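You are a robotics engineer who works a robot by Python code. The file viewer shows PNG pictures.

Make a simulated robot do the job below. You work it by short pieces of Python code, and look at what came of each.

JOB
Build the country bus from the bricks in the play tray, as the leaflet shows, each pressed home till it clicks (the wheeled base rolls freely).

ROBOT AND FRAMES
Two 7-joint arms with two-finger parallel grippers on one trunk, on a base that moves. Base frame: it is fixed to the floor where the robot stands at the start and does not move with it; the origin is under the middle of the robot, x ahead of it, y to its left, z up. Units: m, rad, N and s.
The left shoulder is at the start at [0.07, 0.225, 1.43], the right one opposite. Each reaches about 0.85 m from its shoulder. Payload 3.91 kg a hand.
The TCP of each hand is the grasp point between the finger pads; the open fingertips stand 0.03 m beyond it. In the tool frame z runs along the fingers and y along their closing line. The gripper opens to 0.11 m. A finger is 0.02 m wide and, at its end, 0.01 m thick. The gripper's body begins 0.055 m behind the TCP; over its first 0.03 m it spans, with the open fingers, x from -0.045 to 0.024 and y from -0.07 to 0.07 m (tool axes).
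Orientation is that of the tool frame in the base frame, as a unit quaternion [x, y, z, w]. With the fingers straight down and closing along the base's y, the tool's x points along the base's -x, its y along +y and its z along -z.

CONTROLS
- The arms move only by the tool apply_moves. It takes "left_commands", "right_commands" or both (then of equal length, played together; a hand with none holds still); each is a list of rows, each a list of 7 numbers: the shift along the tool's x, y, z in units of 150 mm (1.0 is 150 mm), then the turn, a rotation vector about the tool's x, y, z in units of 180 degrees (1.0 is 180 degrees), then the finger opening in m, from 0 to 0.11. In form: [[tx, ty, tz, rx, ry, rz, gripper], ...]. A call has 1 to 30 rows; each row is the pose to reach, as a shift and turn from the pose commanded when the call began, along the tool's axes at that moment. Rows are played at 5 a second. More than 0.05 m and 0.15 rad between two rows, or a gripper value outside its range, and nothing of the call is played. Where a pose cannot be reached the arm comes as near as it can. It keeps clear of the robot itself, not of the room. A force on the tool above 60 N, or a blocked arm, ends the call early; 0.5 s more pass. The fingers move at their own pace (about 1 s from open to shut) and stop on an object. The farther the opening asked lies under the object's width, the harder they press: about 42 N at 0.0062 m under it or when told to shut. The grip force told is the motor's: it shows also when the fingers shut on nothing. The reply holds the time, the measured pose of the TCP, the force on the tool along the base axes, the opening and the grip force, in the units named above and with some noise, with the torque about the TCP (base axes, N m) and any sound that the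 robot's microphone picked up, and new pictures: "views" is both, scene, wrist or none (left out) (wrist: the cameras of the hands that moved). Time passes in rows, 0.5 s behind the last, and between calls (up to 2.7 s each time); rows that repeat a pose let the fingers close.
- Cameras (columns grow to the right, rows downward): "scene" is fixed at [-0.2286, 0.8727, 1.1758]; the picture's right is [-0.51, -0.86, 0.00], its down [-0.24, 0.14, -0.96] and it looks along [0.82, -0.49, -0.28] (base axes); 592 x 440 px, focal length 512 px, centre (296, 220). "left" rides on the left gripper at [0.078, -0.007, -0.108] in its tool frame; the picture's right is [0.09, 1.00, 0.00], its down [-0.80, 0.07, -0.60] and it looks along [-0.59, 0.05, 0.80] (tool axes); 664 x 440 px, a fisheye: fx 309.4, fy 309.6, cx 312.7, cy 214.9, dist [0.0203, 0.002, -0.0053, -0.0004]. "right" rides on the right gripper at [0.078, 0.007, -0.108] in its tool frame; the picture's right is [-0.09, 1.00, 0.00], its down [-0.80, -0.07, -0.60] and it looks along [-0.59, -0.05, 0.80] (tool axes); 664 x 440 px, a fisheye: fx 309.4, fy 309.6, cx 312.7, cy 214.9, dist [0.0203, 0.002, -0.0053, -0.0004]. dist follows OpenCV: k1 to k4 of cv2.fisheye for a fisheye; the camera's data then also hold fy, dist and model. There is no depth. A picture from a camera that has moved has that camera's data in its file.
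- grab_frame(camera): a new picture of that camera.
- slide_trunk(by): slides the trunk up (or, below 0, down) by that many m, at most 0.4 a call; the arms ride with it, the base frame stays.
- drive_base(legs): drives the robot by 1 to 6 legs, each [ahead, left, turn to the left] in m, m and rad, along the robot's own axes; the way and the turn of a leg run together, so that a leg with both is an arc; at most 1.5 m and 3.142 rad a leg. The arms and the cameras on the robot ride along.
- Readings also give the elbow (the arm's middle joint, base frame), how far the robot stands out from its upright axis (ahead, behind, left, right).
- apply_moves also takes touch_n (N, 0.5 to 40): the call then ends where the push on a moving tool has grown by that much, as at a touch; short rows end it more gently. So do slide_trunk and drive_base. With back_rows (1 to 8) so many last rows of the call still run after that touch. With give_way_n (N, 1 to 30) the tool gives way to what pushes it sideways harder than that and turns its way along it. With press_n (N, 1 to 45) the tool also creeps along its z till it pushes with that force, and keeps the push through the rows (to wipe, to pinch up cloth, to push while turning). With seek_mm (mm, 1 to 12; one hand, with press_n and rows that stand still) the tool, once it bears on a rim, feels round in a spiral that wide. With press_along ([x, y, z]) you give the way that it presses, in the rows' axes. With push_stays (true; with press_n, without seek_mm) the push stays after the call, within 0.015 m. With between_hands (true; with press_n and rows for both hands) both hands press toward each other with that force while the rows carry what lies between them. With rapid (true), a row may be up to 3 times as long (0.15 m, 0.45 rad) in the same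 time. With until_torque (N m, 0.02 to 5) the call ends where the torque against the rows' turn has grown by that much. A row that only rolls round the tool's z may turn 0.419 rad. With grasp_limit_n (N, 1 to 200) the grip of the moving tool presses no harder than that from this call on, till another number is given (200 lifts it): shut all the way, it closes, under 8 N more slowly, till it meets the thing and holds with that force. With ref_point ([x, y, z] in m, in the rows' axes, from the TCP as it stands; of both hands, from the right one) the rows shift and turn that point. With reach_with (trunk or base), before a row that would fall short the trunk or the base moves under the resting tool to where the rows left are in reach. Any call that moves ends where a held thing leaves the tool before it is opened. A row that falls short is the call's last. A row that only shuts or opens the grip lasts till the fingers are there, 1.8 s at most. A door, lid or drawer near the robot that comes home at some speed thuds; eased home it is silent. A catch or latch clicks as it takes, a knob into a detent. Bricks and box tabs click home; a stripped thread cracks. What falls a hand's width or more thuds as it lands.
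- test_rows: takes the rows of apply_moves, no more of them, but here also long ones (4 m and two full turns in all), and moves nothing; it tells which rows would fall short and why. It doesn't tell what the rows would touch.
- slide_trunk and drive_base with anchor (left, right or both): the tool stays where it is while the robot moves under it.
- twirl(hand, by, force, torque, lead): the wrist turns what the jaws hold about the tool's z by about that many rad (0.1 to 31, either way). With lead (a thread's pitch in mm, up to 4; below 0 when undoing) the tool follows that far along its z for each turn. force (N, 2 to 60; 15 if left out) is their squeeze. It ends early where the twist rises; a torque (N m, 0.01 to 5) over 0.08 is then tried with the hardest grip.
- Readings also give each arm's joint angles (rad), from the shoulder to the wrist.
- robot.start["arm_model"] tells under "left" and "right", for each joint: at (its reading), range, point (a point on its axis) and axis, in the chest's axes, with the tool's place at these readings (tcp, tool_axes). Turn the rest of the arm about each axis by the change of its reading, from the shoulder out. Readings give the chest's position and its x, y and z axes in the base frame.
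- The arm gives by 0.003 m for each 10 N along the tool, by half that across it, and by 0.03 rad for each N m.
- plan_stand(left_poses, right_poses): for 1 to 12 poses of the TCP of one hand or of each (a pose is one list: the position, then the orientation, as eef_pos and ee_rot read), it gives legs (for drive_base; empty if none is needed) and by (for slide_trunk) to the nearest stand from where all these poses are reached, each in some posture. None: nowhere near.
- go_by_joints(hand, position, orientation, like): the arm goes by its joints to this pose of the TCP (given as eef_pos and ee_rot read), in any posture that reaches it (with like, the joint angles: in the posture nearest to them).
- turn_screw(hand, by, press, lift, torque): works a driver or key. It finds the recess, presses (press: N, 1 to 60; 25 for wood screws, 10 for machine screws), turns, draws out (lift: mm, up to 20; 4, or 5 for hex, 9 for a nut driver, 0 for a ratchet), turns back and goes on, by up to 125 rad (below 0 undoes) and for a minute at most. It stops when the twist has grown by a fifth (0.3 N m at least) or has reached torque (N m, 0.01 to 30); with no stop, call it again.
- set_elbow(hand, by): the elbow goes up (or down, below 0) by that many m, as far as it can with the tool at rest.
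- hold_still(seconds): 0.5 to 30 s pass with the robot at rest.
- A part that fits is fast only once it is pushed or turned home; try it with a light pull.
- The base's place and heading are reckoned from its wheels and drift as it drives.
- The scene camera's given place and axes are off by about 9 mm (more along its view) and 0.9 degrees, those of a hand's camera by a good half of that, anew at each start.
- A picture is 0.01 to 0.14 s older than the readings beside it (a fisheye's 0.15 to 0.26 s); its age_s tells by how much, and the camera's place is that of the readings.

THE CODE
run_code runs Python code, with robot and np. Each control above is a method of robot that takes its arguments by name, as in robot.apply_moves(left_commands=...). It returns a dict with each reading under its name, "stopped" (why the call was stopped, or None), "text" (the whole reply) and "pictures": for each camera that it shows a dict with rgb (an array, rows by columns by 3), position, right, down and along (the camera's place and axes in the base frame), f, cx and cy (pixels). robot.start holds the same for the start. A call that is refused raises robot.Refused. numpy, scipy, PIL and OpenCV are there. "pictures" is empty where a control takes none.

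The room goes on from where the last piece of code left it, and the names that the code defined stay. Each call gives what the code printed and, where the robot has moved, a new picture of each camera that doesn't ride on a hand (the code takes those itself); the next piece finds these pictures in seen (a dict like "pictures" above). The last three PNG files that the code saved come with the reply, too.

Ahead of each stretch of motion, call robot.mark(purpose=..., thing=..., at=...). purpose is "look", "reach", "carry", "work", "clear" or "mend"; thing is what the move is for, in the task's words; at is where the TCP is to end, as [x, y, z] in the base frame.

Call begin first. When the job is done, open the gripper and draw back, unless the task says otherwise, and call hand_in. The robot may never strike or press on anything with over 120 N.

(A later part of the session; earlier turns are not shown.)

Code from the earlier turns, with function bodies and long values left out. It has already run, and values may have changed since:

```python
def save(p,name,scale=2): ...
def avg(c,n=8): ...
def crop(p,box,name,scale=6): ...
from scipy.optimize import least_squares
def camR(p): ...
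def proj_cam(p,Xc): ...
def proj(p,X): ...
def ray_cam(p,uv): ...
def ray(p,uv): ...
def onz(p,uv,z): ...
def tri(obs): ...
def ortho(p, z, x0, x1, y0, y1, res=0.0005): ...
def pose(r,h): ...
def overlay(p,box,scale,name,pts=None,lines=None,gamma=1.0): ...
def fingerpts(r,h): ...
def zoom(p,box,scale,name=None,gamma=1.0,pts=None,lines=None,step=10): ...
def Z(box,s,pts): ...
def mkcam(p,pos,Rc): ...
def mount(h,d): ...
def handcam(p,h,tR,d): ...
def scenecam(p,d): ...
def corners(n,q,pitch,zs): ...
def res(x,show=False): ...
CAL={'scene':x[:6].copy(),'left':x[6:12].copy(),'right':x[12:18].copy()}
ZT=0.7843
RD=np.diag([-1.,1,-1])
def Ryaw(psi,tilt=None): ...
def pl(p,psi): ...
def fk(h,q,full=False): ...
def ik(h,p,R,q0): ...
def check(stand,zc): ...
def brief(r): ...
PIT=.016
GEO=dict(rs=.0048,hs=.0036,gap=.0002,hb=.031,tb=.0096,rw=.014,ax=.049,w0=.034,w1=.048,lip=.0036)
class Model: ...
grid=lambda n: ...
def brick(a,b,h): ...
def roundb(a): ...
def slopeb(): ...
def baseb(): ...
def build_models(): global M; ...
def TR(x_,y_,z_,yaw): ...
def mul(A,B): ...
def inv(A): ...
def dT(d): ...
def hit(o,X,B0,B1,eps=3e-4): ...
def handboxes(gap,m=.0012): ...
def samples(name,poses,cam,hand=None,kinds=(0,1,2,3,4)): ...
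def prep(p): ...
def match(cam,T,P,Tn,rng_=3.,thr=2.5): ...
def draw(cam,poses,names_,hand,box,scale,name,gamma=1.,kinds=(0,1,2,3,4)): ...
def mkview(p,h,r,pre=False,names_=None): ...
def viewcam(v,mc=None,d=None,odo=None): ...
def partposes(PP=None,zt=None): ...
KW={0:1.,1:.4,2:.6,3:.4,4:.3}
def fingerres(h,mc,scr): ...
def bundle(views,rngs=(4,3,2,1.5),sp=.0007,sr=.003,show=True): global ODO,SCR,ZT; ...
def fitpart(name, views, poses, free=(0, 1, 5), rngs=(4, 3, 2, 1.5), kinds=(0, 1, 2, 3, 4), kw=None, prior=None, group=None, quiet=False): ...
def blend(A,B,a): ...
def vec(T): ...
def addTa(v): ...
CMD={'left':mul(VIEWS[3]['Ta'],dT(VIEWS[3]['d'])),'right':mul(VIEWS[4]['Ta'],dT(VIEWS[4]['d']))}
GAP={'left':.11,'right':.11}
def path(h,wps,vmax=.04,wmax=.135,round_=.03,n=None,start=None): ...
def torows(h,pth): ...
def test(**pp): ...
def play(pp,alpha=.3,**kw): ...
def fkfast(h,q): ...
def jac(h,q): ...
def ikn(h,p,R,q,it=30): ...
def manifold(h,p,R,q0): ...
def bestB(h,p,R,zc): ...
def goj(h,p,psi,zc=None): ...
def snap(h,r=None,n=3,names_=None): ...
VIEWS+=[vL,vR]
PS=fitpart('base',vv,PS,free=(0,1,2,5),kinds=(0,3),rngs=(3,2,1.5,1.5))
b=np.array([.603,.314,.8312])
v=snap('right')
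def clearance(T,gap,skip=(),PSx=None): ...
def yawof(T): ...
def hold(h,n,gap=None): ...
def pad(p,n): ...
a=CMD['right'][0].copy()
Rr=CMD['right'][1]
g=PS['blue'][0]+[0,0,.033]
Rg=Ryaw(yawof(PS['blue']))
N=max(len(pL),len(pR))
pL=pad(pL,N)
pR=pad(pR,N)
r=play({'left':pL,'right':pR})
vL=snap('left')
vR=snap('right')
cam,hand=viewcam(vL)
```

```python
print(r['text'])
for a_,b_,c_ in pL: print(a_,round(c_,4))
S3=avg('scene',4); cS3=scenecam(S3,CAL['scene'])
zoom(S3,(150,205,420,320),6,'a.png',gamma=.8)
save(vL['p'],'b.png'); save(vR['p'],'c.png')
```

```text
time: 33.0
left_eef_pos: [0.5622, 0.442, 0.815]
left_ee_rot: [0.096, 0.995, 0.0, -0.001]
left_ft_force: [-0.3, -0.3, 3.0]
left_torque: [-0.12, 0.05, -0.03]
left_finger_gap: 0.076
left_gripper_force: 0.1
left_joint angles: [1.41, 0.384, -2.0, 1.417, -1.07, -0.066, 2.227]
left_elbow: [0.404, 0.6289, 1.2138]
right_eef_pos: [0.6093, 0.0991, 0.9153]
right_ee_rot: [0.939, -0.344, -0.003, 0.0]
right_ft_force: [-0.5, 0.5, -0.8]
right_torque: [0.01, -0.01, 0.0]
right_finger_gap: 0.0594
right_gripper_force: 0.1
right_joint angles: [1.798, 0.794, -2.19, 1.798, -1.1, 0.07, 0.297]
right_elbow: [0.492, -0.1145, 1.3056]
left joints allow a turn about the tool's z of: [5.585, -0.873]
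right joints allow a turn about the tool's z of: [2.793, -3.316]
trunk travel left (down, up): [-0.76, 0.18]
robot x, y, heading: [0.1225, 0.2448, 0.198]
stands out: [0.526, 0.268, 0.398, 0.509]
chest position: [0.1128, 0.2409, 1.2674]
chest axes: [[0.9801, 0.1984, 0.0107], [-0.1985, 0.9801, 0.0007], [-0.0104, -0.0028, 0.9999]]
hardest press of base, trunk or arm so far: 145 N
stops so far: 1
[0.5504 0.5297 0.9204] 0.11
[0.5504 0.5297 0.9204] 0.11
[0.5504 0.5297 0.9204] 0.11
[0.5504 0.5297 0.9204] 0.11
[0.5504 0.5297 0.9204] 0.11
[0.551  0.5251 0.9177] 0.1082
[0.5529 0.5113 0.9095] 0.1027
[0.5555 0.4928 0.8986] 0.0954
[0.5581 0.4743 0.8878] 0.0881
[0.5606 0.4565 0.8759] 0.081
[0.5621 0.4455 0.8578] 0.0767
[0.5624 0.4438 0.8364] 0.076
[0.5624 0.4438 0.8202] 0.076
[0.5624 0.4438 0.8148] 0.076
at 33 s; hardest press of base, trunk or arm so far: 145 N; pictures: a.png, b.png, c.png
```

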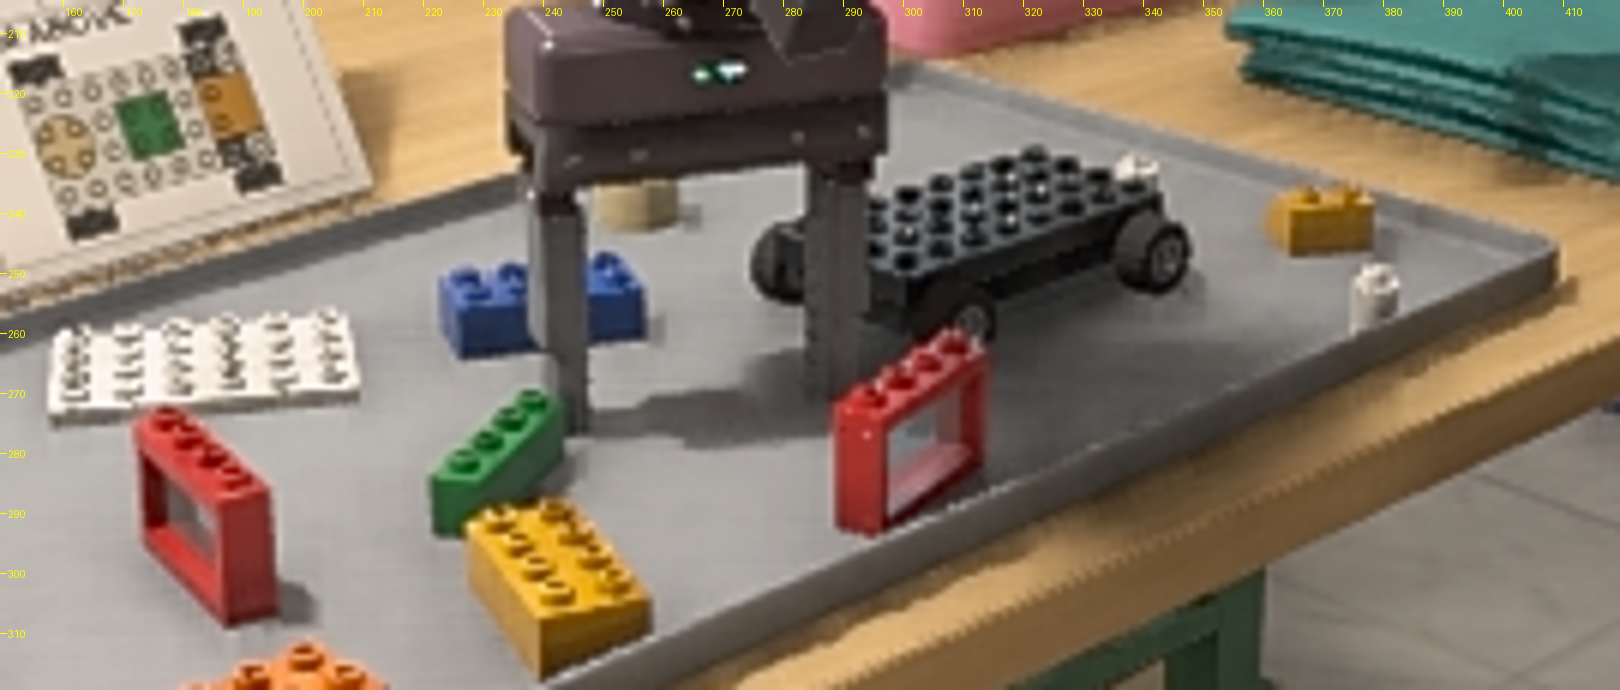

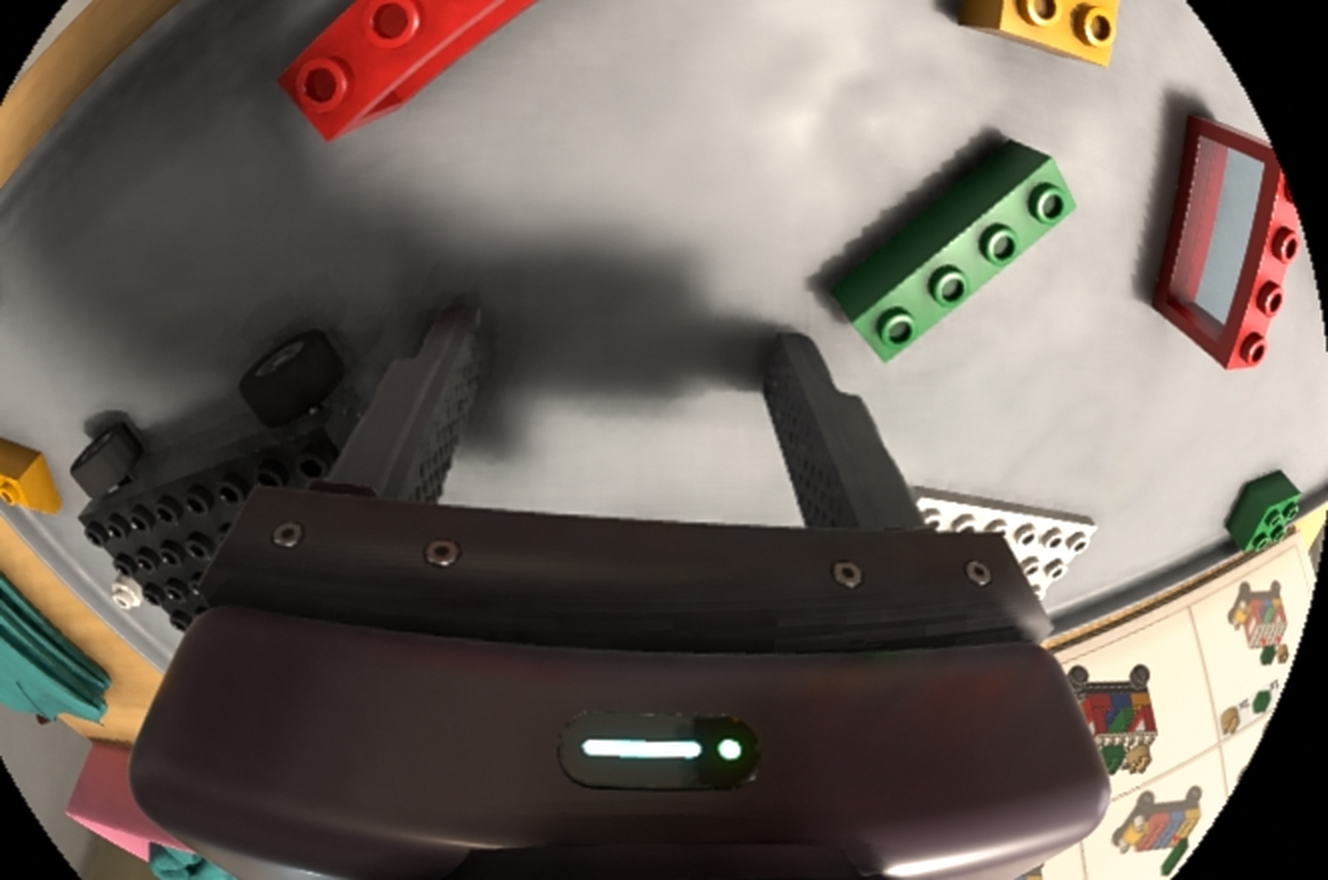

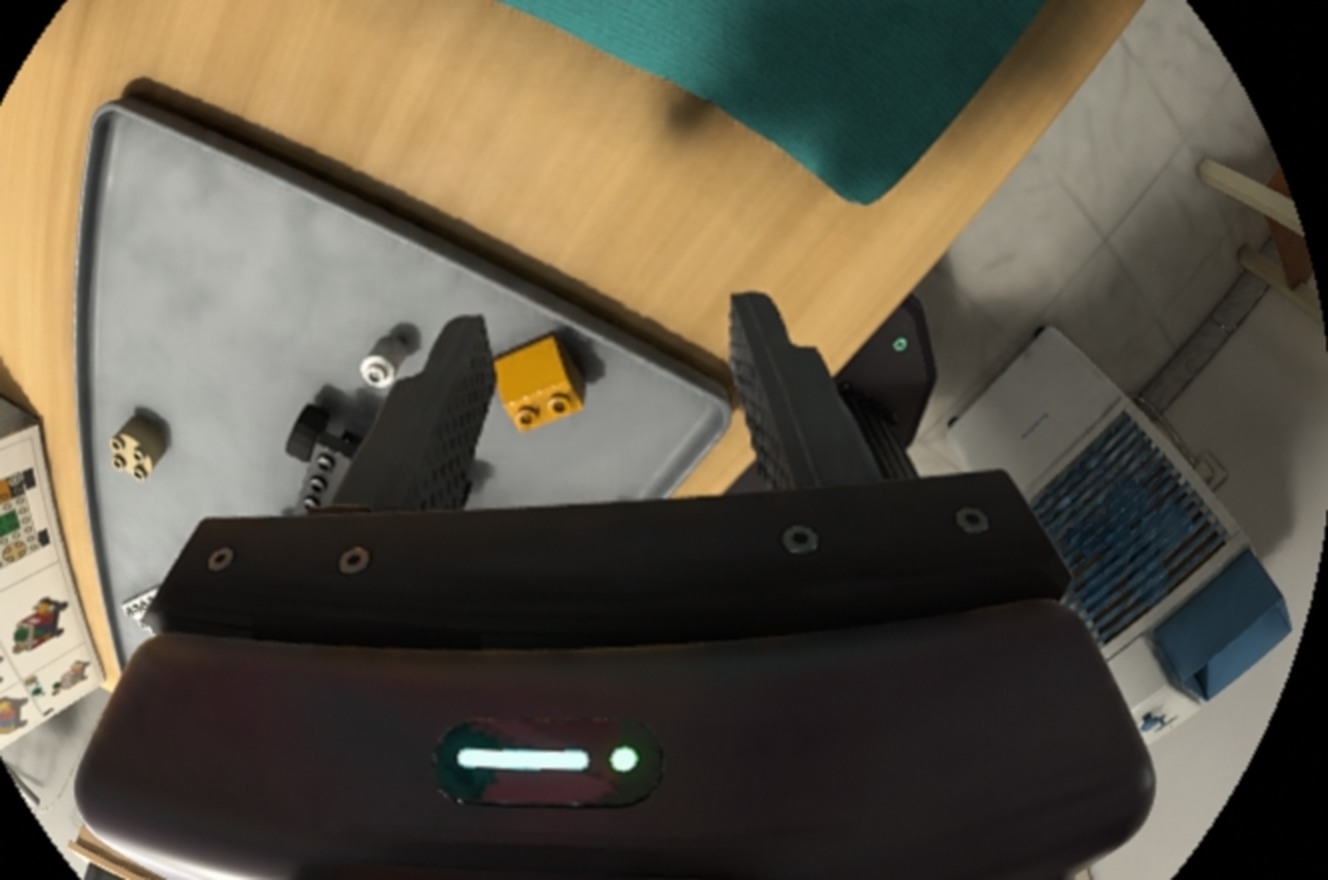

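```python
print('blue bottom corners',onz(cS3,Z((150,205),6,[(457,360),(648,340),(440,335)]),ZT+.002)+[.003,.003,0])
def fitcam(v,names_,poses,rngs=(4,2,1.5),kinds=(0,1,2),sp=.002,sr=.005):
    for rg_ in rngs:
        cam,hand=viewcam(v); o=[]
        for n in names_:
            P,Tn,K=samples(n,poses,cam,hand,kinds)
            if len(P)<3: continue
            uv,nr,ok,b=match(cam,poses[n],P,Tn,rg_); w=np.array([KW[int(k)] for k in K])*np.minimum(1,b/15)
            o.append(((poses[n][0]+P@poses[n][1].T)[ok],uv[ok],nr[ok],w[ok]))
        X,uv,nr,w=[np.concatenate([a[i] for a in o]) for i in range(4)]
        def f(d):
            e=((proj(viewcam(v,d=d)[0],X)-uv)*nr).sum(1)*w/.4; return np.r_[np.sign(e)*np.sqrt(np.log1p(e*e))*.5,d/np.r_[[sp]*3,[sr]*3]]
        v['d']=least_squares(f,v['d'],x_scale=[.001]*3+[.003]*3).x
    print('cam fit d mm/mrad',np.round(v['d']*1000,2),'n',len(X),'med',np.median(np.abs(((proj(viewcam(v)[0],X)-uv)*nr).sum(1))).round(2))
fitcam(vL,['green14','win1','win2','yellow','slope','green22','plate'],PS)
cam,hand=viewcam(vL); print(hand[0][0])
(t,R),gp=hand
pts=proj(cam,t+np.array([[sx*.01,sy*(gp/2+o_),.03] for sx in(-1,1) for sy in(-1,1) for o_ in(0,.01)])@R.T)
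zoom(cam,(180,120,450,240),6,'a.png',.6,pts=pts)
cb=scenecam(S3,CAL['scene'])
zoom(S3,(220,235,320,290),14,'b.png',gamma=.7)
```

```text
blue bottom corners [[0.6429 0.4885 0.7838]
 [0.6265 0.4264 0.7838]
 [0.6664 0.4841 0.7838]]
cam fit d mm/mrad [ 0.08 -0.38  0.46  0.5  -3.11 -1.06] n 527 med 0.22
[0.5627 0.4416 0.8151]
at 33 s; hardest press of base, trunk or arm so far: 145 N; pictures: a.png, b.png
```

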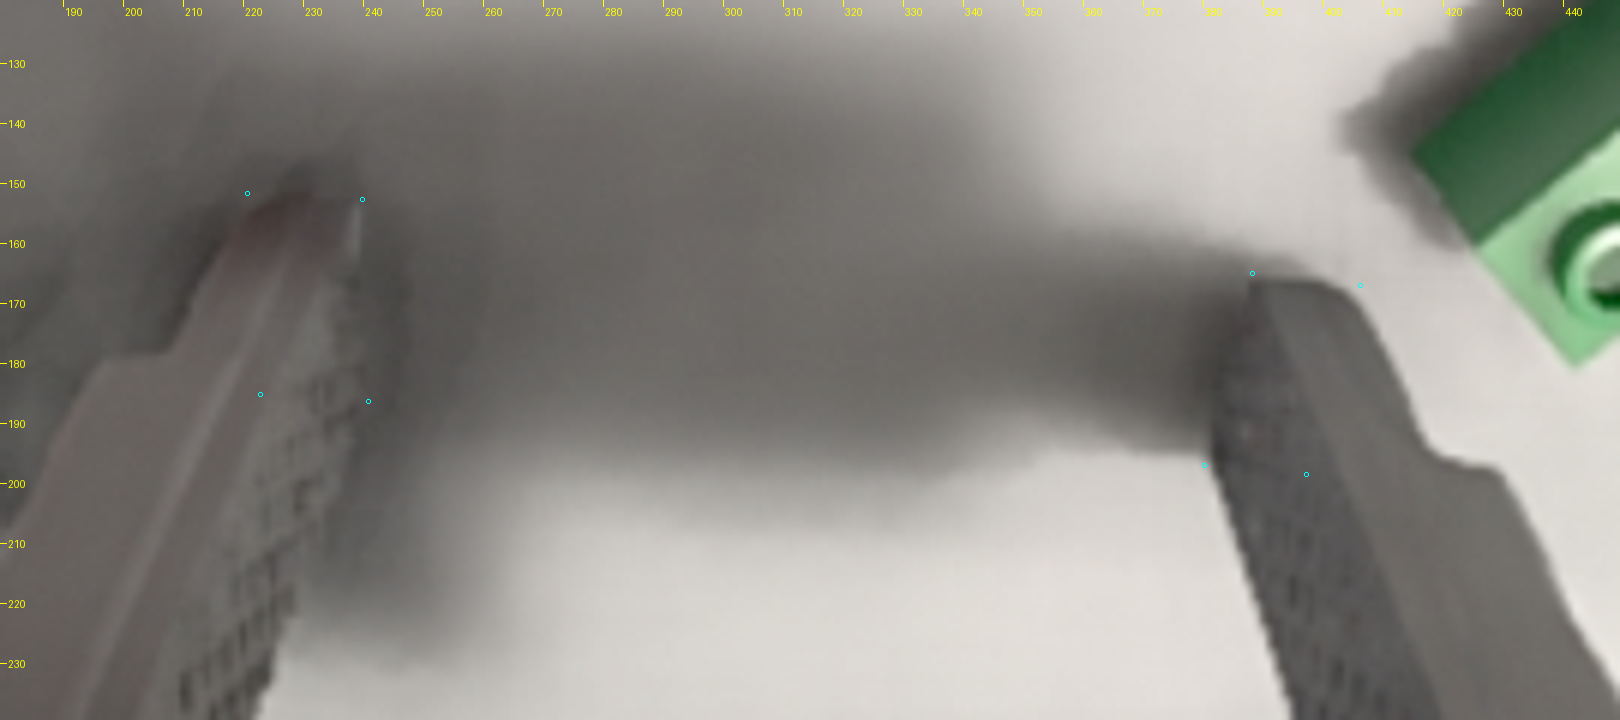

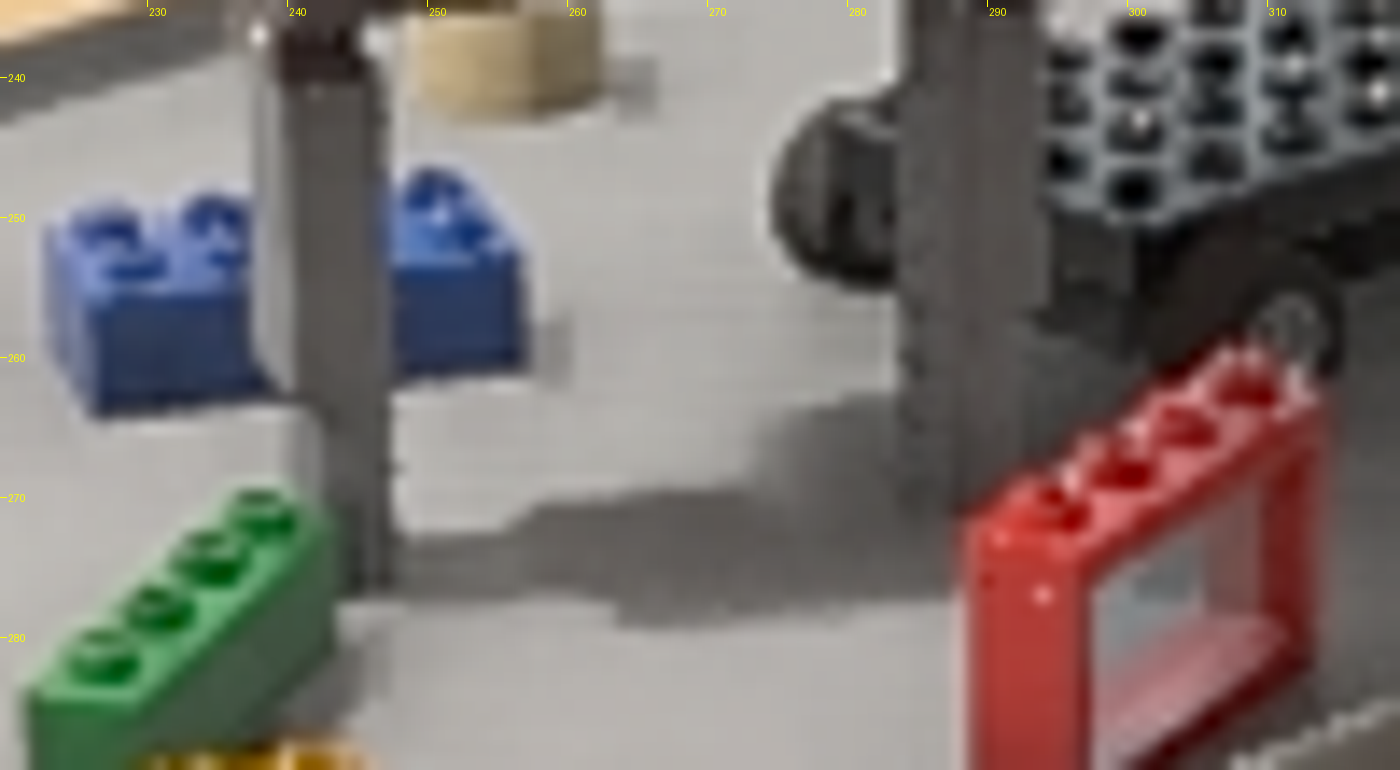

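```python
TIP=.033
CMD['left']=(CMD['left'][0]+[0,0,-.0005],CMD['left'][1])
a=CMD['left'][0].copy(); b=np.array([.650,.4535,.862]); Rg=Ryaw(-15)
pL=path('left',[(a+[0,0,.05],CMD['left'][1],.076),(b,Rg,.08)],vmax=.018,round_=.015)
test(left=pL)
robot.mark(purpose='mend',thing='blue brick',at=list(b))
r=play({'left':pL})
vL=snap('left'); cam,hand=viewcam(vL)
PS['blue']=TR(.650,.4535,ZT,-15)
draw(cam,PS,['blue','base','plate','tan'],hand,(20,20,600,290),3,'a.png',.7)
```

```text
every row is in reach
left rows 10 err mm [-0.9  0.5  0.3] mrad [-0.  -0.   3.2]
t=35.5 stopped=None
 left p=[0.6491 0.454  0.8623] ypr=[-14.8   0.   -0. ] F=[0.1, 0.1, -0.8] gap=0.0786 grip=0.0 q=[1.501, 0.22, -1.997, 1.066, -1.155, 0.155, 2.005]
 right p=[0.6094 0.0991 0.9154] ypr=[139.8   0.3   0.1] F=[0.0, 0.6, -0.8] gap=0.0594 grip=0.1 q=[1.808, 0.799, -2.187, 1.806, -1.11, 0.075, 0.3]
  | left joints allow a turn about the tool's z of: [5.411, -1.222]
  | chest position: [0.1146, 0.2408, 1.2621]
at 35 s; hardest press of base, trunk or arm so far: 145 N; pictures: scene, a.png
```

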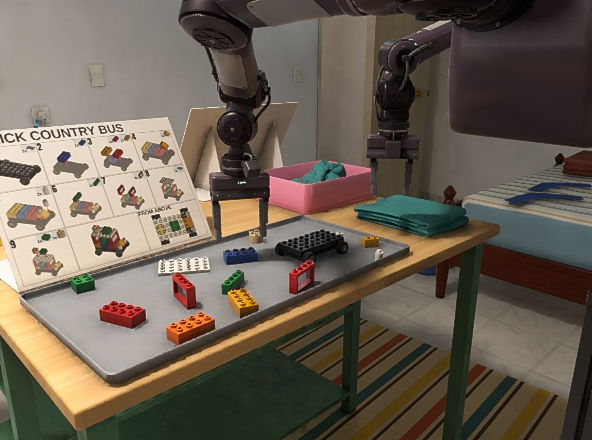

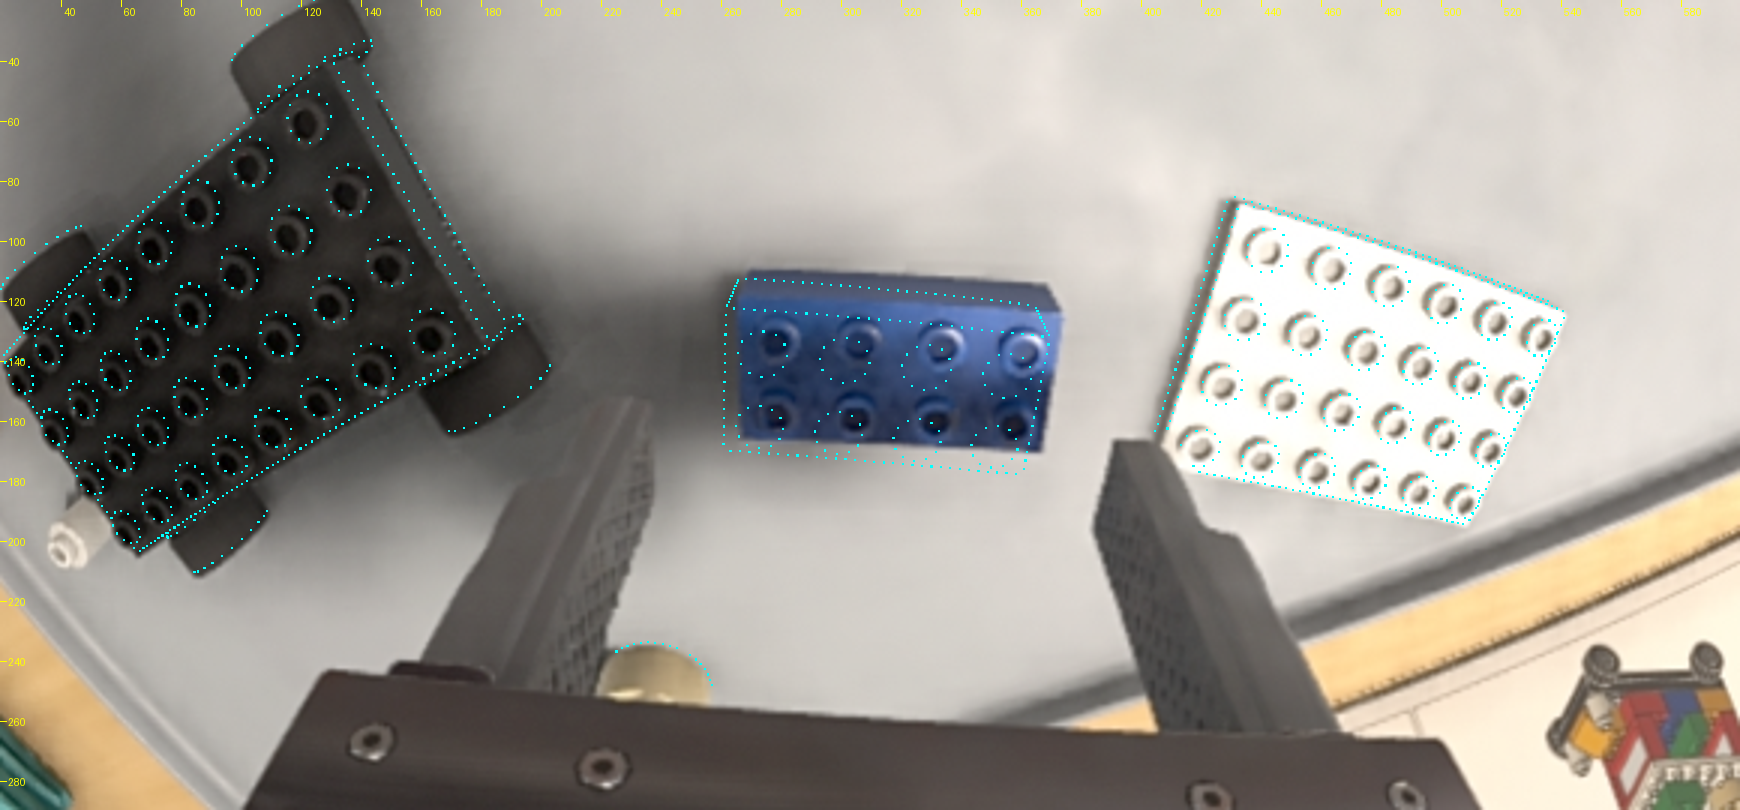

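```python
fitcam(vL,['plate','wh1','tan'],PS,sp=.0005,sr=.002); cam,hand=viewcam(vL)
PS['blue']=TR(.6475,.457,ZT,-13)
PS=fitpart('blue',[(cam,hand)],PS,kinds=(0,1,2),rngs=(5,3,2,1.5))
PS=fitpart('base',[(cam,hand)],PS,kinds=(0,3),rngs=(3,2,1.5))
g=PS['blue'][0]+[0,0,TIP+.003]; Rg=Ryaw(yawof(PS['blue'])); print(g,clearance((g,Rg),.0786))
print('cmd',CMD['left'][0],'cam-fitted hand',hand[0][0])
draw(cam,PS,['blue'],hand,None,8,'a.png',.6)
draw(cam,PS,['base'],hand,None,5,'b.png',.4)
```

```text
cam fit d mm/mrad [ 0.18  0.16  0.16  1.85  0.3  -0.64] n 263 med 0.18
blue n 141 med px 0.35 pos [0.6466 0.4573 0.7818] ypr [-12.35   0.    -0.  ] sd [0.08 0.12 4.3 ]
base n 546 med px 0.42 pos [0.6032 0.3121 0.8123] ypr [-77.72   0.    -0.  ] sd [0.1  0.06 1.75]
[0.6466 0.4573 0.8178] {'blue': np.float64(7.5), 'plate': np.float64(13.9), 'base': np.float64(24.8)}
cmd [0.6497 0.4536 0.8621] cam-fitted hand [0.6496 0.4535 0.862 ]
at 35 s; hardest press of base, trunk or arm so far: 145 N; pictures: a.png, b.png
```

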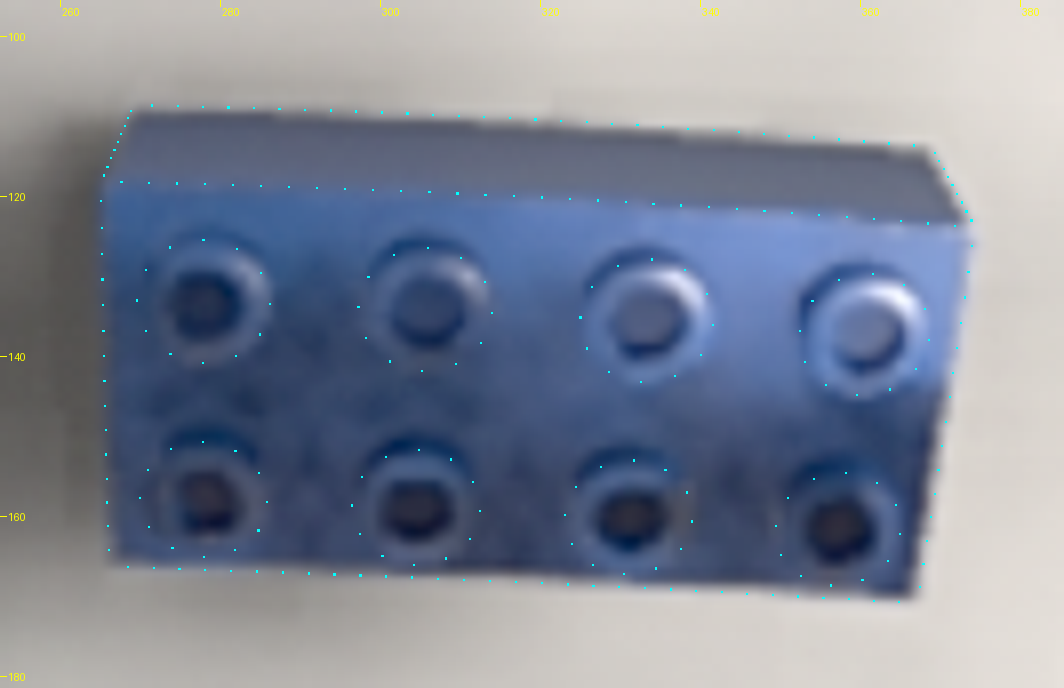

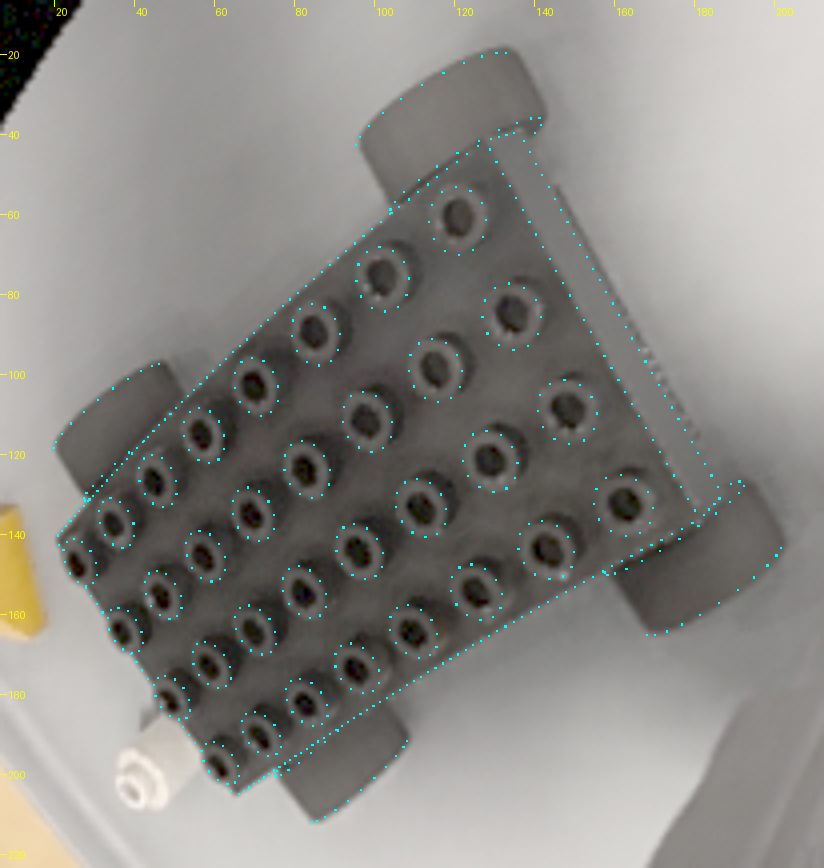

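```python
def descend(h,g,Rg,gap=None,vmax=.012):
    gap=GAP[h] if gap is None else gap; a=CMD[h][0]
    return path(h,[(np.array([g[0],g[1],a[2]-min(.012,.3*(a[2]-g[2]))]),Rg,gap),(g,Rg,gap)],vmax=vmax,round_=.006)
pL=descend('left',g,Rg)+[(g,Rg,GAP['left'])]+[(g,Rg,.045)]
robot.mark(purpose='reach',thing='blue brick',at=list(g))
r=play({'left':pL},grasp_limit_n=200)
vL=snap('left',n=5); cam,hand=viewcam(vL)
draw(cam,PS,['blue'],hand,(200,110,440,250),6,'a.png',.6)
```

```text
left rows 8 err mm [ 0.5 -0.3  1.1] mrad [ 1.3 -6.2 -0.9]
t=38.3 stopped=None
 left p=[0.6471 0.457  0.8189] ypr=[-12.4  -0.4   0.1] F=[-0.4, 0.6, 0.7] gap=0.0626 grip=42.3 q=[1.408, 0.199, -2.009, 0.986, -1.091, 0.12, 2.005]
 right p=[0.6094 0.0989 0.9154] ypr=[139.8   0.3   0.1] F=[0.1, 0.6, 0.3] gap=0.0594 grip=0.0 q=[1.808, 0.799, -2.187, 1.806, -1.11, 0.075, 0.3]
  | left joints allow a turn about the tool's z of: [5.411, -1.222]
  | chest position: [0.1144, 0.2406, 1.2621]
at 38 s; hardest press of base, trunk or arm so far: 145 N; pictures: scene, a.png
```

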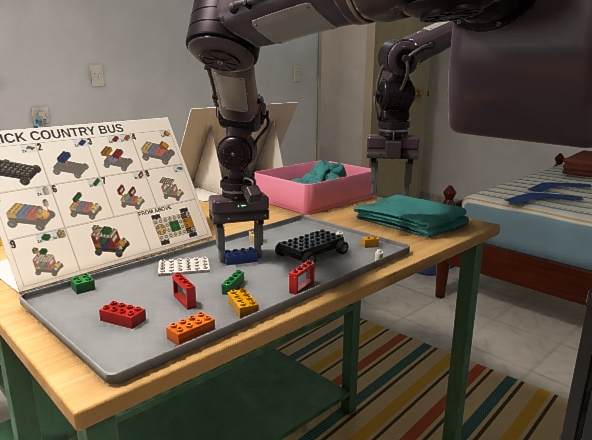

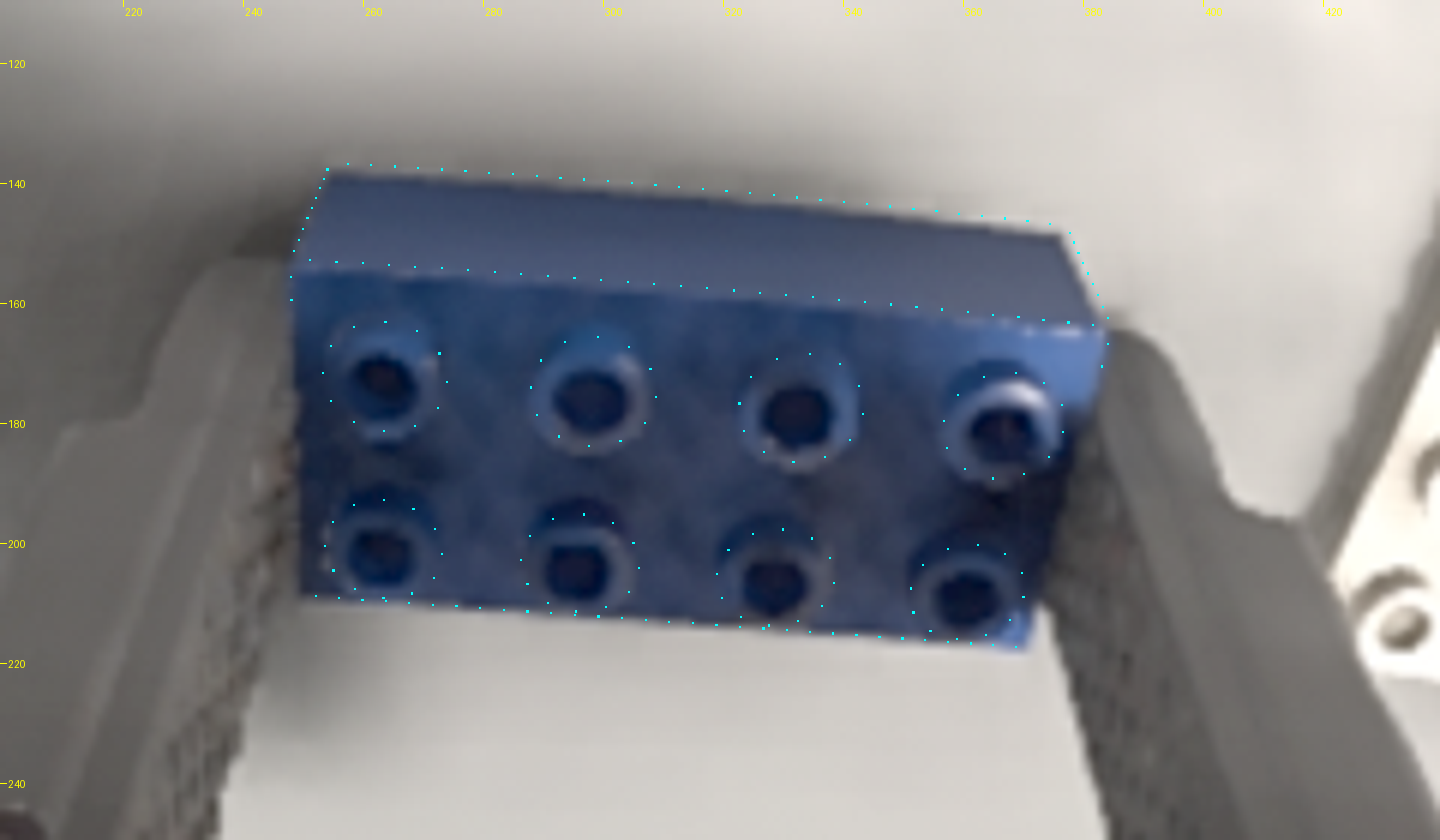

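```python
GEO['ri']=.0029
def studs_(s,xs,ys,z):
    for x_ in xs:
        for y_ in ys:
            s.circle((x_,y_,z+GEO['hs']),GEO['rs'],3,16); s.circle((x_,y_,z+GEO['hs']),GEO['ri'],5,16); q=GEO['rs']*.72
            s.boxes.append((np.array([x_-q,y_-q,z]),np.array([x_+q,y_+q,z+GEO['hs']])))
Model.studs=studs_; KW[5]=.6
def samples(name,poses,cam,hand=None,kinds=(0,1,2,3,4,5)):
    m=M[name]; T=poses[name]; o=T[1].T@(cam['position']-T[0]); v=o-m.P; v/=np.linalg.norm(v,axis=1,keepdims=True)
    a=(v*m.N1).sum(1); b=(v*m.N2).sum(1); stud=(m.K==3)|(m.K==5)
    ok=((a>.05)|(b>.05))&~((np.abs(a)<.08)&(a>-.02)&~stud)&~((np.abs(b)<.08))&np.isin(m.K,kinds)
    P=m.P[ok];Tn=m.T[ok];K=m.K[ok]
    if 2 in kinds:
        for r,z0,z1 in m.cyl:
            D=np.hypot(*o[:2])
            if D>r*2:
                for s in(-1,1):
                    an=np.arctan2(o[1],o[0])+s*np.arccos(r/D); zz=np.linspace(z0+.003,z1-.002,8)
                    P=np.r_[P,np.c_[np.full(8,r*np.cos(an)),np.full(8,r*np.sin(an)),zz]];Tn=np.r_[Tn,np.tile([0,0,1.],(8,1))];K=np.r_[K,[2]*8]
    X=T[0]+P@T[1].T; keep=np.ones(len(X),bool)
    for n2,T2 in poses.items():
        if np.linalg.norm(T2[0]-T[0])>.16 or len(X)==0: continue
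        keep&=~hit(T2[1].T@(cam['position']-T2[0]),(X-T2[0])@T2[1],M[n2].B0,M[n2].B1,1e-3 if n2==name else 3e-4)
    if hand is not None and len(X):
        (t,R),gap=hand; keep&=~hit(R.T@(cam['position']-t),(X-t)@R,*handboxes(gap))
    if len(X)==0: return P,Tn,K
    uv=proj(cam,X); Hh,Ww=cam['rgb'].shape[:2]
    keep&=(uv[:,0]>4)&(uv[:,0]<Ww-5)&(uv[:,1]>4)&(uv[:,1]<Hh-5)
    if cam.get('model')=='fisheye': keep&=np.hypot(uv[:,0]-cam['cx'],uv[:,1]-cam['cy'])<345
    return P[keep],Tn[keep],K[keep]
def handboxes(gap,m=.001):
    g=gap/2; B=[([-.05,-.072,-.2],[.0245,.072,-.0535])]
    for s in(-1,1):
        for z0,z1,th in((-.06,.008,.017),(0,.03,.010)):
            ys=sorted((s*(g+.0009),s*(g+th+m))); B.append(([-.01-m,ys[0],z0],[.01+m,ys[1],z1+m]))
    return np.array([b[0] for b in B]),np.array([b[1] for b in B])
def geofit(name,cam,hand,poses):
    T=poses[name]; G0=dict(GEO)
    for it in range(4):
        build_models(); P,Tn,K=samples(name,{**poses,name:T},cam,hand,(0,1,2,5)); uv,nr,ok,b=match(cam,T,P,Tn,2.5 if it<2 else 1.5)
        P,K,uv,nr=P[ok],K[ok],uv[ok],nr[ok]; s5=K==5; ctr=(np.floor(P[:,:2]/PIT+([0,0] if name not in('green14','win1','win2') else [.5,0]))+([.5,.5] if name not in('green14','win1','win2') else [0,.5]))*PIT
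        lim=np.abs(P[~s5,:2]).max(0)
        def f(z):
            Q=P.copy(); Q[s5,2]+=z[4]; Q[s5,:2]=ctr[s5]+(Q[s5,:2]-ctr[s5])*(1+z[5]/GEO['ri']); E=(np.abs(np.abs(Q[:,:2])-lim)<1e-6)&~s5[:,None]; Q[:,:2]-=E*np.sign(Q[:,:2])*z[6]
            TT=mul(T,dT([z[0],z[1],z[2],0,0,z[3]])); return ((proj(cam,TT[0]+Q@TT[1].T)-uv)*nr).sum(1)
        s=least_squares(f,np.zeros(7),x_scale=1e-3,loss='cauchy',f_scale=.4); z=s.x; T=mul(T,dT([z[0],z[1],z[2],0,0,z[3]]))
        GEO['hs']+=z[4]; GEO['ri']+=z[5]; GEO['gap']+=z[6]
    print(name,T[0],yawof(T),{k:round(GEO[k]*1000,2) for k in('hs','ri','gap')},np.median(np.abs(s.fun)),len(P)); out=dict(GEO); GEO.update(G0); build_models(); return T,out
GEO['hs']=.0044
Tb,G1=geofit('blue',cam,hand,{**PS,'blue':mul(PS['blue'],dT([.0006,0,0,0,0,0]))})
print('hand',hand[0][0],'in hand',vec(mul(inv(hand[0]),mul(Tb,(np.zeros(3),RD)))))
```

```text
blue [0.647  0.4571 0.7818] -12.16680785068003 {'hs': np.float64(4.22), 'ri': np.float64(2.86), 'gap': np.float64(0.42)} 0.19954777234518095 260
hand [0.647  0.4569 0.8185] in hand [ 0.0002  0.0001  0.0367  0.001   0.0045 -0.0039]
at 38 s; hardest press of base, trunk or arm so far: 145 N; pictures: none, as the robot has not moved
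```

```python
GEO.update(hs=.0043,ri=.00286,gap=.0004); build_models()
PS['blue']=Tb; INH={'left':mul(inv(hand[0]),Tb)}
SLOT={'blue':(-.016,0,0),'red':(.016,0,0),'yellow':(-.048,0,0),'slope':(.048,0,0),'wh1':(.056,.024,0),'wh2':(.056,-.024,0),'green14':(-.024,0,.0192),
      'win2':(-.056,0,.0192),'win1':(.024,0,.0192),'plate':(-.016,0,.0576),'green22':(0,0,.064),'tan':(-.048,0,.064)}
BUILT=['base']; FLIP={}
def slotpose(n,dz=0.): return mul(PS['base'],TR(SLOT[n][0],SLOT[n][1],SLOT[n][2]+dz,FLIP.get(n,0)))
def handfor(h,n,dz=0.): return mul(slotpose(n,dz),inv(INH[h]))
H=handfor('left','blue',.011); print(H[0],yawof((0,H[1]@RD)))
a=CMD['left'][0].copy(); gp=GAP['left']
pL=path('left',[(np.array([a[0],a[1],.885]),CMD['left'][1],gp),(np.array([H[0][0],H[0][1],.885]),H[1],gp),(H[0],H[1],gp)],vmax=.025,wmax=.12,round_=.02)
pL+=[pL[-1]]
test(left=pL)
robot.mark(purpose='carry',thing='blue brick',at=list(H[0]))
r=play({'left':pL})
vL=snap('left',n=5); cam,hand=viewcam(vL); PS['blue']=mul(hand[0],INH['left'])
ALLK=(0,1,2,3,5)
draw(cam,PS,['blue','base'],hand,(190,10,450,270),4,'a.png',.5,ALLK)
```

```text
[0.5997 0.3277 0.86  ] -77.94289840476218
every row is in reach
left rows 16 err mm [-0.1 -0.1 -0.9] mrad [-1.5  1.3 -3.5]
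t=41.7 stopped=None
 left p=[0.5996 0.3276 0.8591] ypr=[-78.1  -0.   -0.3] F=[0.4, 0.2, -0.5] gap=0.0626 grip=42.0 q=[1.564, 0.016, -2.101, 1.255, -1.058, 0.162, 1.288]
 right p=[0.6095 0.099  0.9153] ypr=[139.8   0.3   0.1] F=[0.5, -0.3, 0.7] gap=0.0594 grip=0.0 q=[1.801, 0.796, -2.189, 1.801, -1.105, 0.072, 0.298]
  | left joints allow a turn about the tool's z of: [4.712, -1.92]
  | chest position: [0.1137, 0.2419, 1.2662]
at 42 s; hardest press of base, trunk or arm so far: 145 N; pictures: scene, a.png
```

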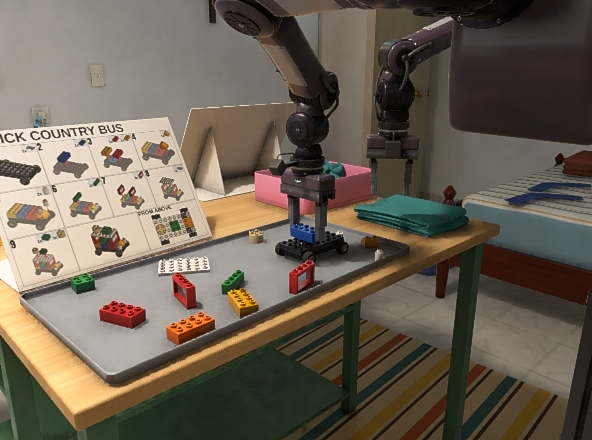

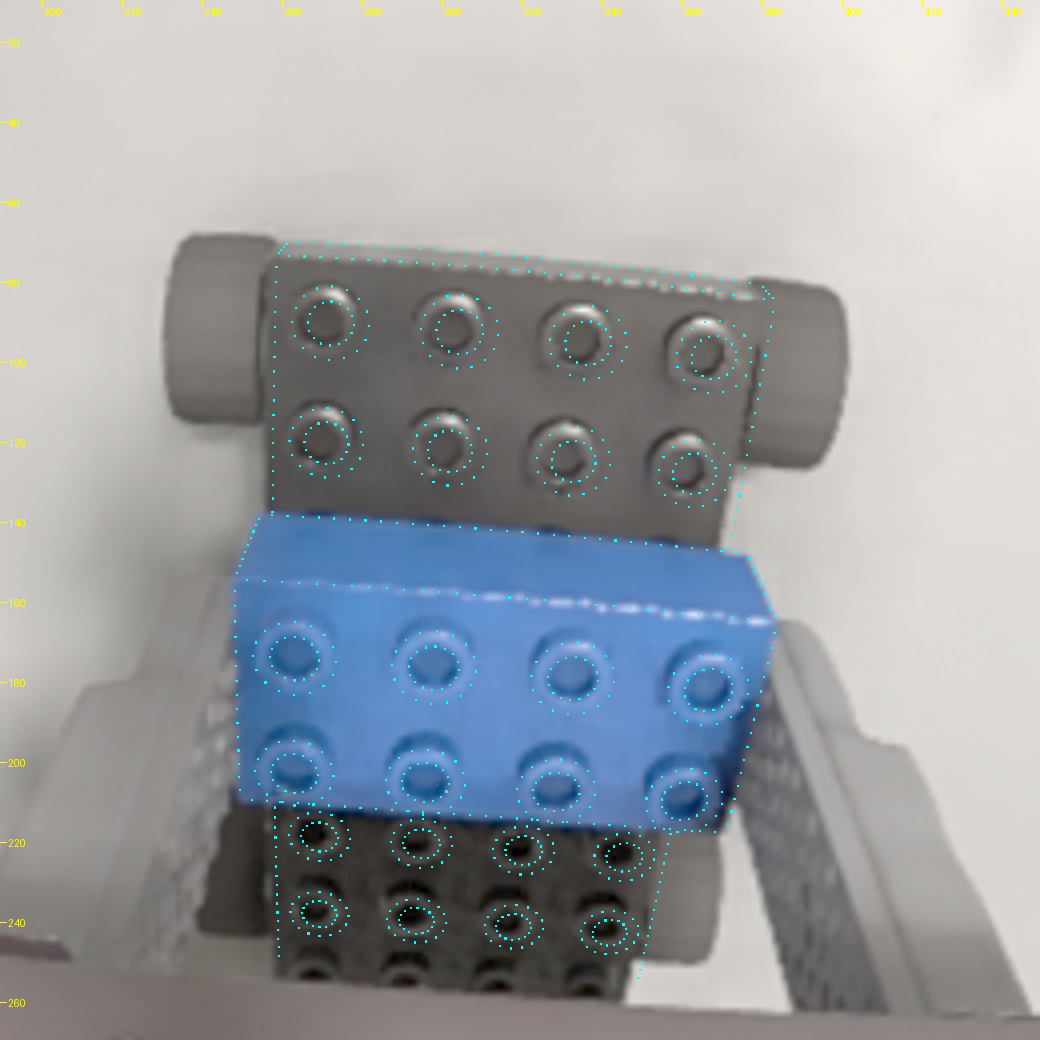

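```python
def sync():
    for n in BUILT[1:]: PS[n]=slotpose(n)
def measure(h,n,v,kinds=(0,2,5),box=None,out='a.png',gamma=.5,rn=(3,2,1.5,1.2),inprior=(.001,.001,.0005,.004,.01,.006),scale=5):
    global PS
    cam,hand=viewcam(v); sync()
    if n: 
        PS[n]=mul(hand[0],INH[h])
        PS=fitpart(n,[(cam,hand)],PS,free=range(6),kinds=(0,1,2,5),rngs=(2,1.5,1.2),prior=inprior); INH[h]=mul(inv(hand[0]),PS[n])
    PS=fitpart('base',[(cam,hand)],PS,free=(0,1,2,5),kinds=kinds,rngs=rn,group=BUILT,prior=(.01,.01,.0005,1,1,.1))
    if n:
        E=vec(mul(inv(slotpose(n)),PS[n])); print('%s vs slot: dX %.2f dY %.2f dZ %.2f mm | rx %.1f ry %.1f yaw %.1f mrad'%(n,*(E*1000)))
        print('in hand',np.round(vec(mul(INH[h],(np.zeros(3),RD)))*1000,2) if INH[h][1][1,1]>0 else np.round(INH[h][0]*1000,2))
    if out: draw(cam,PS,BUILT+([n] if n else []),hand,box,scale,out,gamma,(0,1,2,5))
    return cam,hand
cam,hand=measure('left','blue',vL)
print(vec(mul(inv(CMD['left']),hand[0]))*1000)
```

```text
blue n 269 med px 0.19 pos [0.5996 0.328  0.8227] ypr [-77.97   0.01  -0.66] sd [0.19 0.09 0.23 3.51 5.58 3.07]
base n 354 med px 0.33 pos [0.6021 0.3117 0.8115] ypr [-77.6   0.   -0. ] sd [0.12 0.07 0.22 1.52]
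blue vs slot: dX -0.39 dY 1.08 dZ 11.16 mm | rx -2.6 ry -11.2 yaw -6.4 mrad
in hand [ 0.16  0.04 36.57  1.16 -8.   -2.63]
[0.2857 0.0597 0.5154 1.9766 1.5849 2.0389]
at 42 s; hardest press of base, trunk or arm so far: 145 N; pictures: a.png
```

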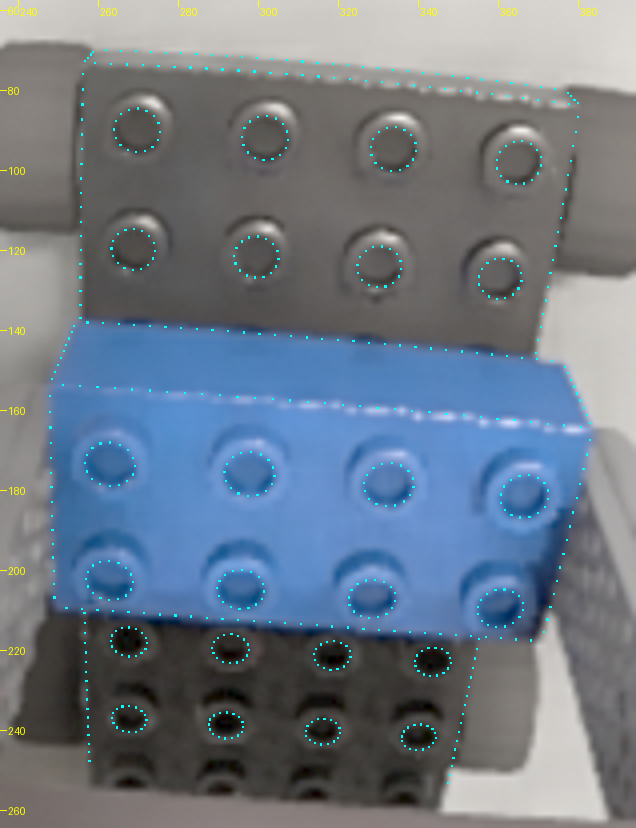

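```python
def corrected(h,n,dz,ktilt=.7,C0=None):
    E=vec(mul(inv(slotpose(n)),PS[n])); S_=mul(slotpose(n,dz),dT([0,0,0,E[3]*(1-ktilt),E[4]*(1-ktilt),0]))
    return mul(mul(S_,inv(PS[n])),C0 or CMD[h])
def setdown(h,n,touch=6,steps=(.008,.0065,.0055,.0045,.0035,.0025,.0015,.0005,-.0005),**kw):
    C0=CMD[h]; pth=[(*corrected(h,n,dz,C0=C0),GAP[h]) for dz in steps]; HOME[h]=corrected(h,n,0,C0=C0)
    r=play({h:pth},alpha=0,touch_n=touch,**kw); Tm=pose(r,h)
    print('hand vs home (bus axes, mm)',np.round(PS['base'][1].T@(Tm[0]-HOME[h][0])*1000,2)); return r
HOME={}
robot.mark(purpose='work',thing='blue brick',at=list(corrected('left','blue',0)[0]))
r=setdown('left','blue')
vL=snap('left',n=4); cam,hand=measure('left','blue',vL)
```

```text
left rows 9 err mm [ 0.1 -0.1  5.2] mrad [-1.6 -2.4 -3.2]
t=43.7 stopped=stopped in row 7 (left hand): the force on the tool changed by as much as was asked; the commanded pose now lies on the row's line, as far along as the tool got
 left p=[0.5988 0.3266 0.8533] ypr=[-77.8  -0.2   0.1] F=[0.2, 0.0, -0.5] gap=0.0626 grip=42.1 q=[1.552, 0.007, -2.105, 1.241, -1.058, 0.154, 1.292]
 right p=[0.6095 0.099  0.9152] ypr=[139.8   0.3   0.1] F=[-0.2, -0.4, 0.5] gap=0.0594 grip=0.0 q=[1.801, 0.796, -2.189, 1.801, -1.105, 0.072, 0.298]
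  | left joints allow a turn about the tool's z of: [4.712, -1.92]
  | chest position: [0.1136, 0.2419, 1.2661]
  | stopped in row 7 (left hand): the force on the tool changed by as much as was asked; the commanded pose now lies on the row's line, as far along as the tool got
hand vs home (bus axes, mm) [0.16 0.08 4.72]
blue n 269 med px 0.19 pos [0.5993 0.3272 0.8172] ypr [-77.71  -0.24  -0.55] sd [0.18 0.08 0.23 3.5  5.46 3.01]
base n 335 med px 0.36 pos [0.6028 0.3113 0.8129] ypr [-77.84   0.    -0.  ] sd [0.11 0.08 0.22 1.71]
blue vs slot: dX -0.21 dY -0.02 dZ 4.36 mm | rx 2.1 ry -10.3 yaw 2.3 mrad
in hand [  0.07   0.06  36.53   1.38 -12.81  -2.27]
at 44 s; hardest press of base, trunk or arm so far: 145 N; pictures: scene, a.png
```

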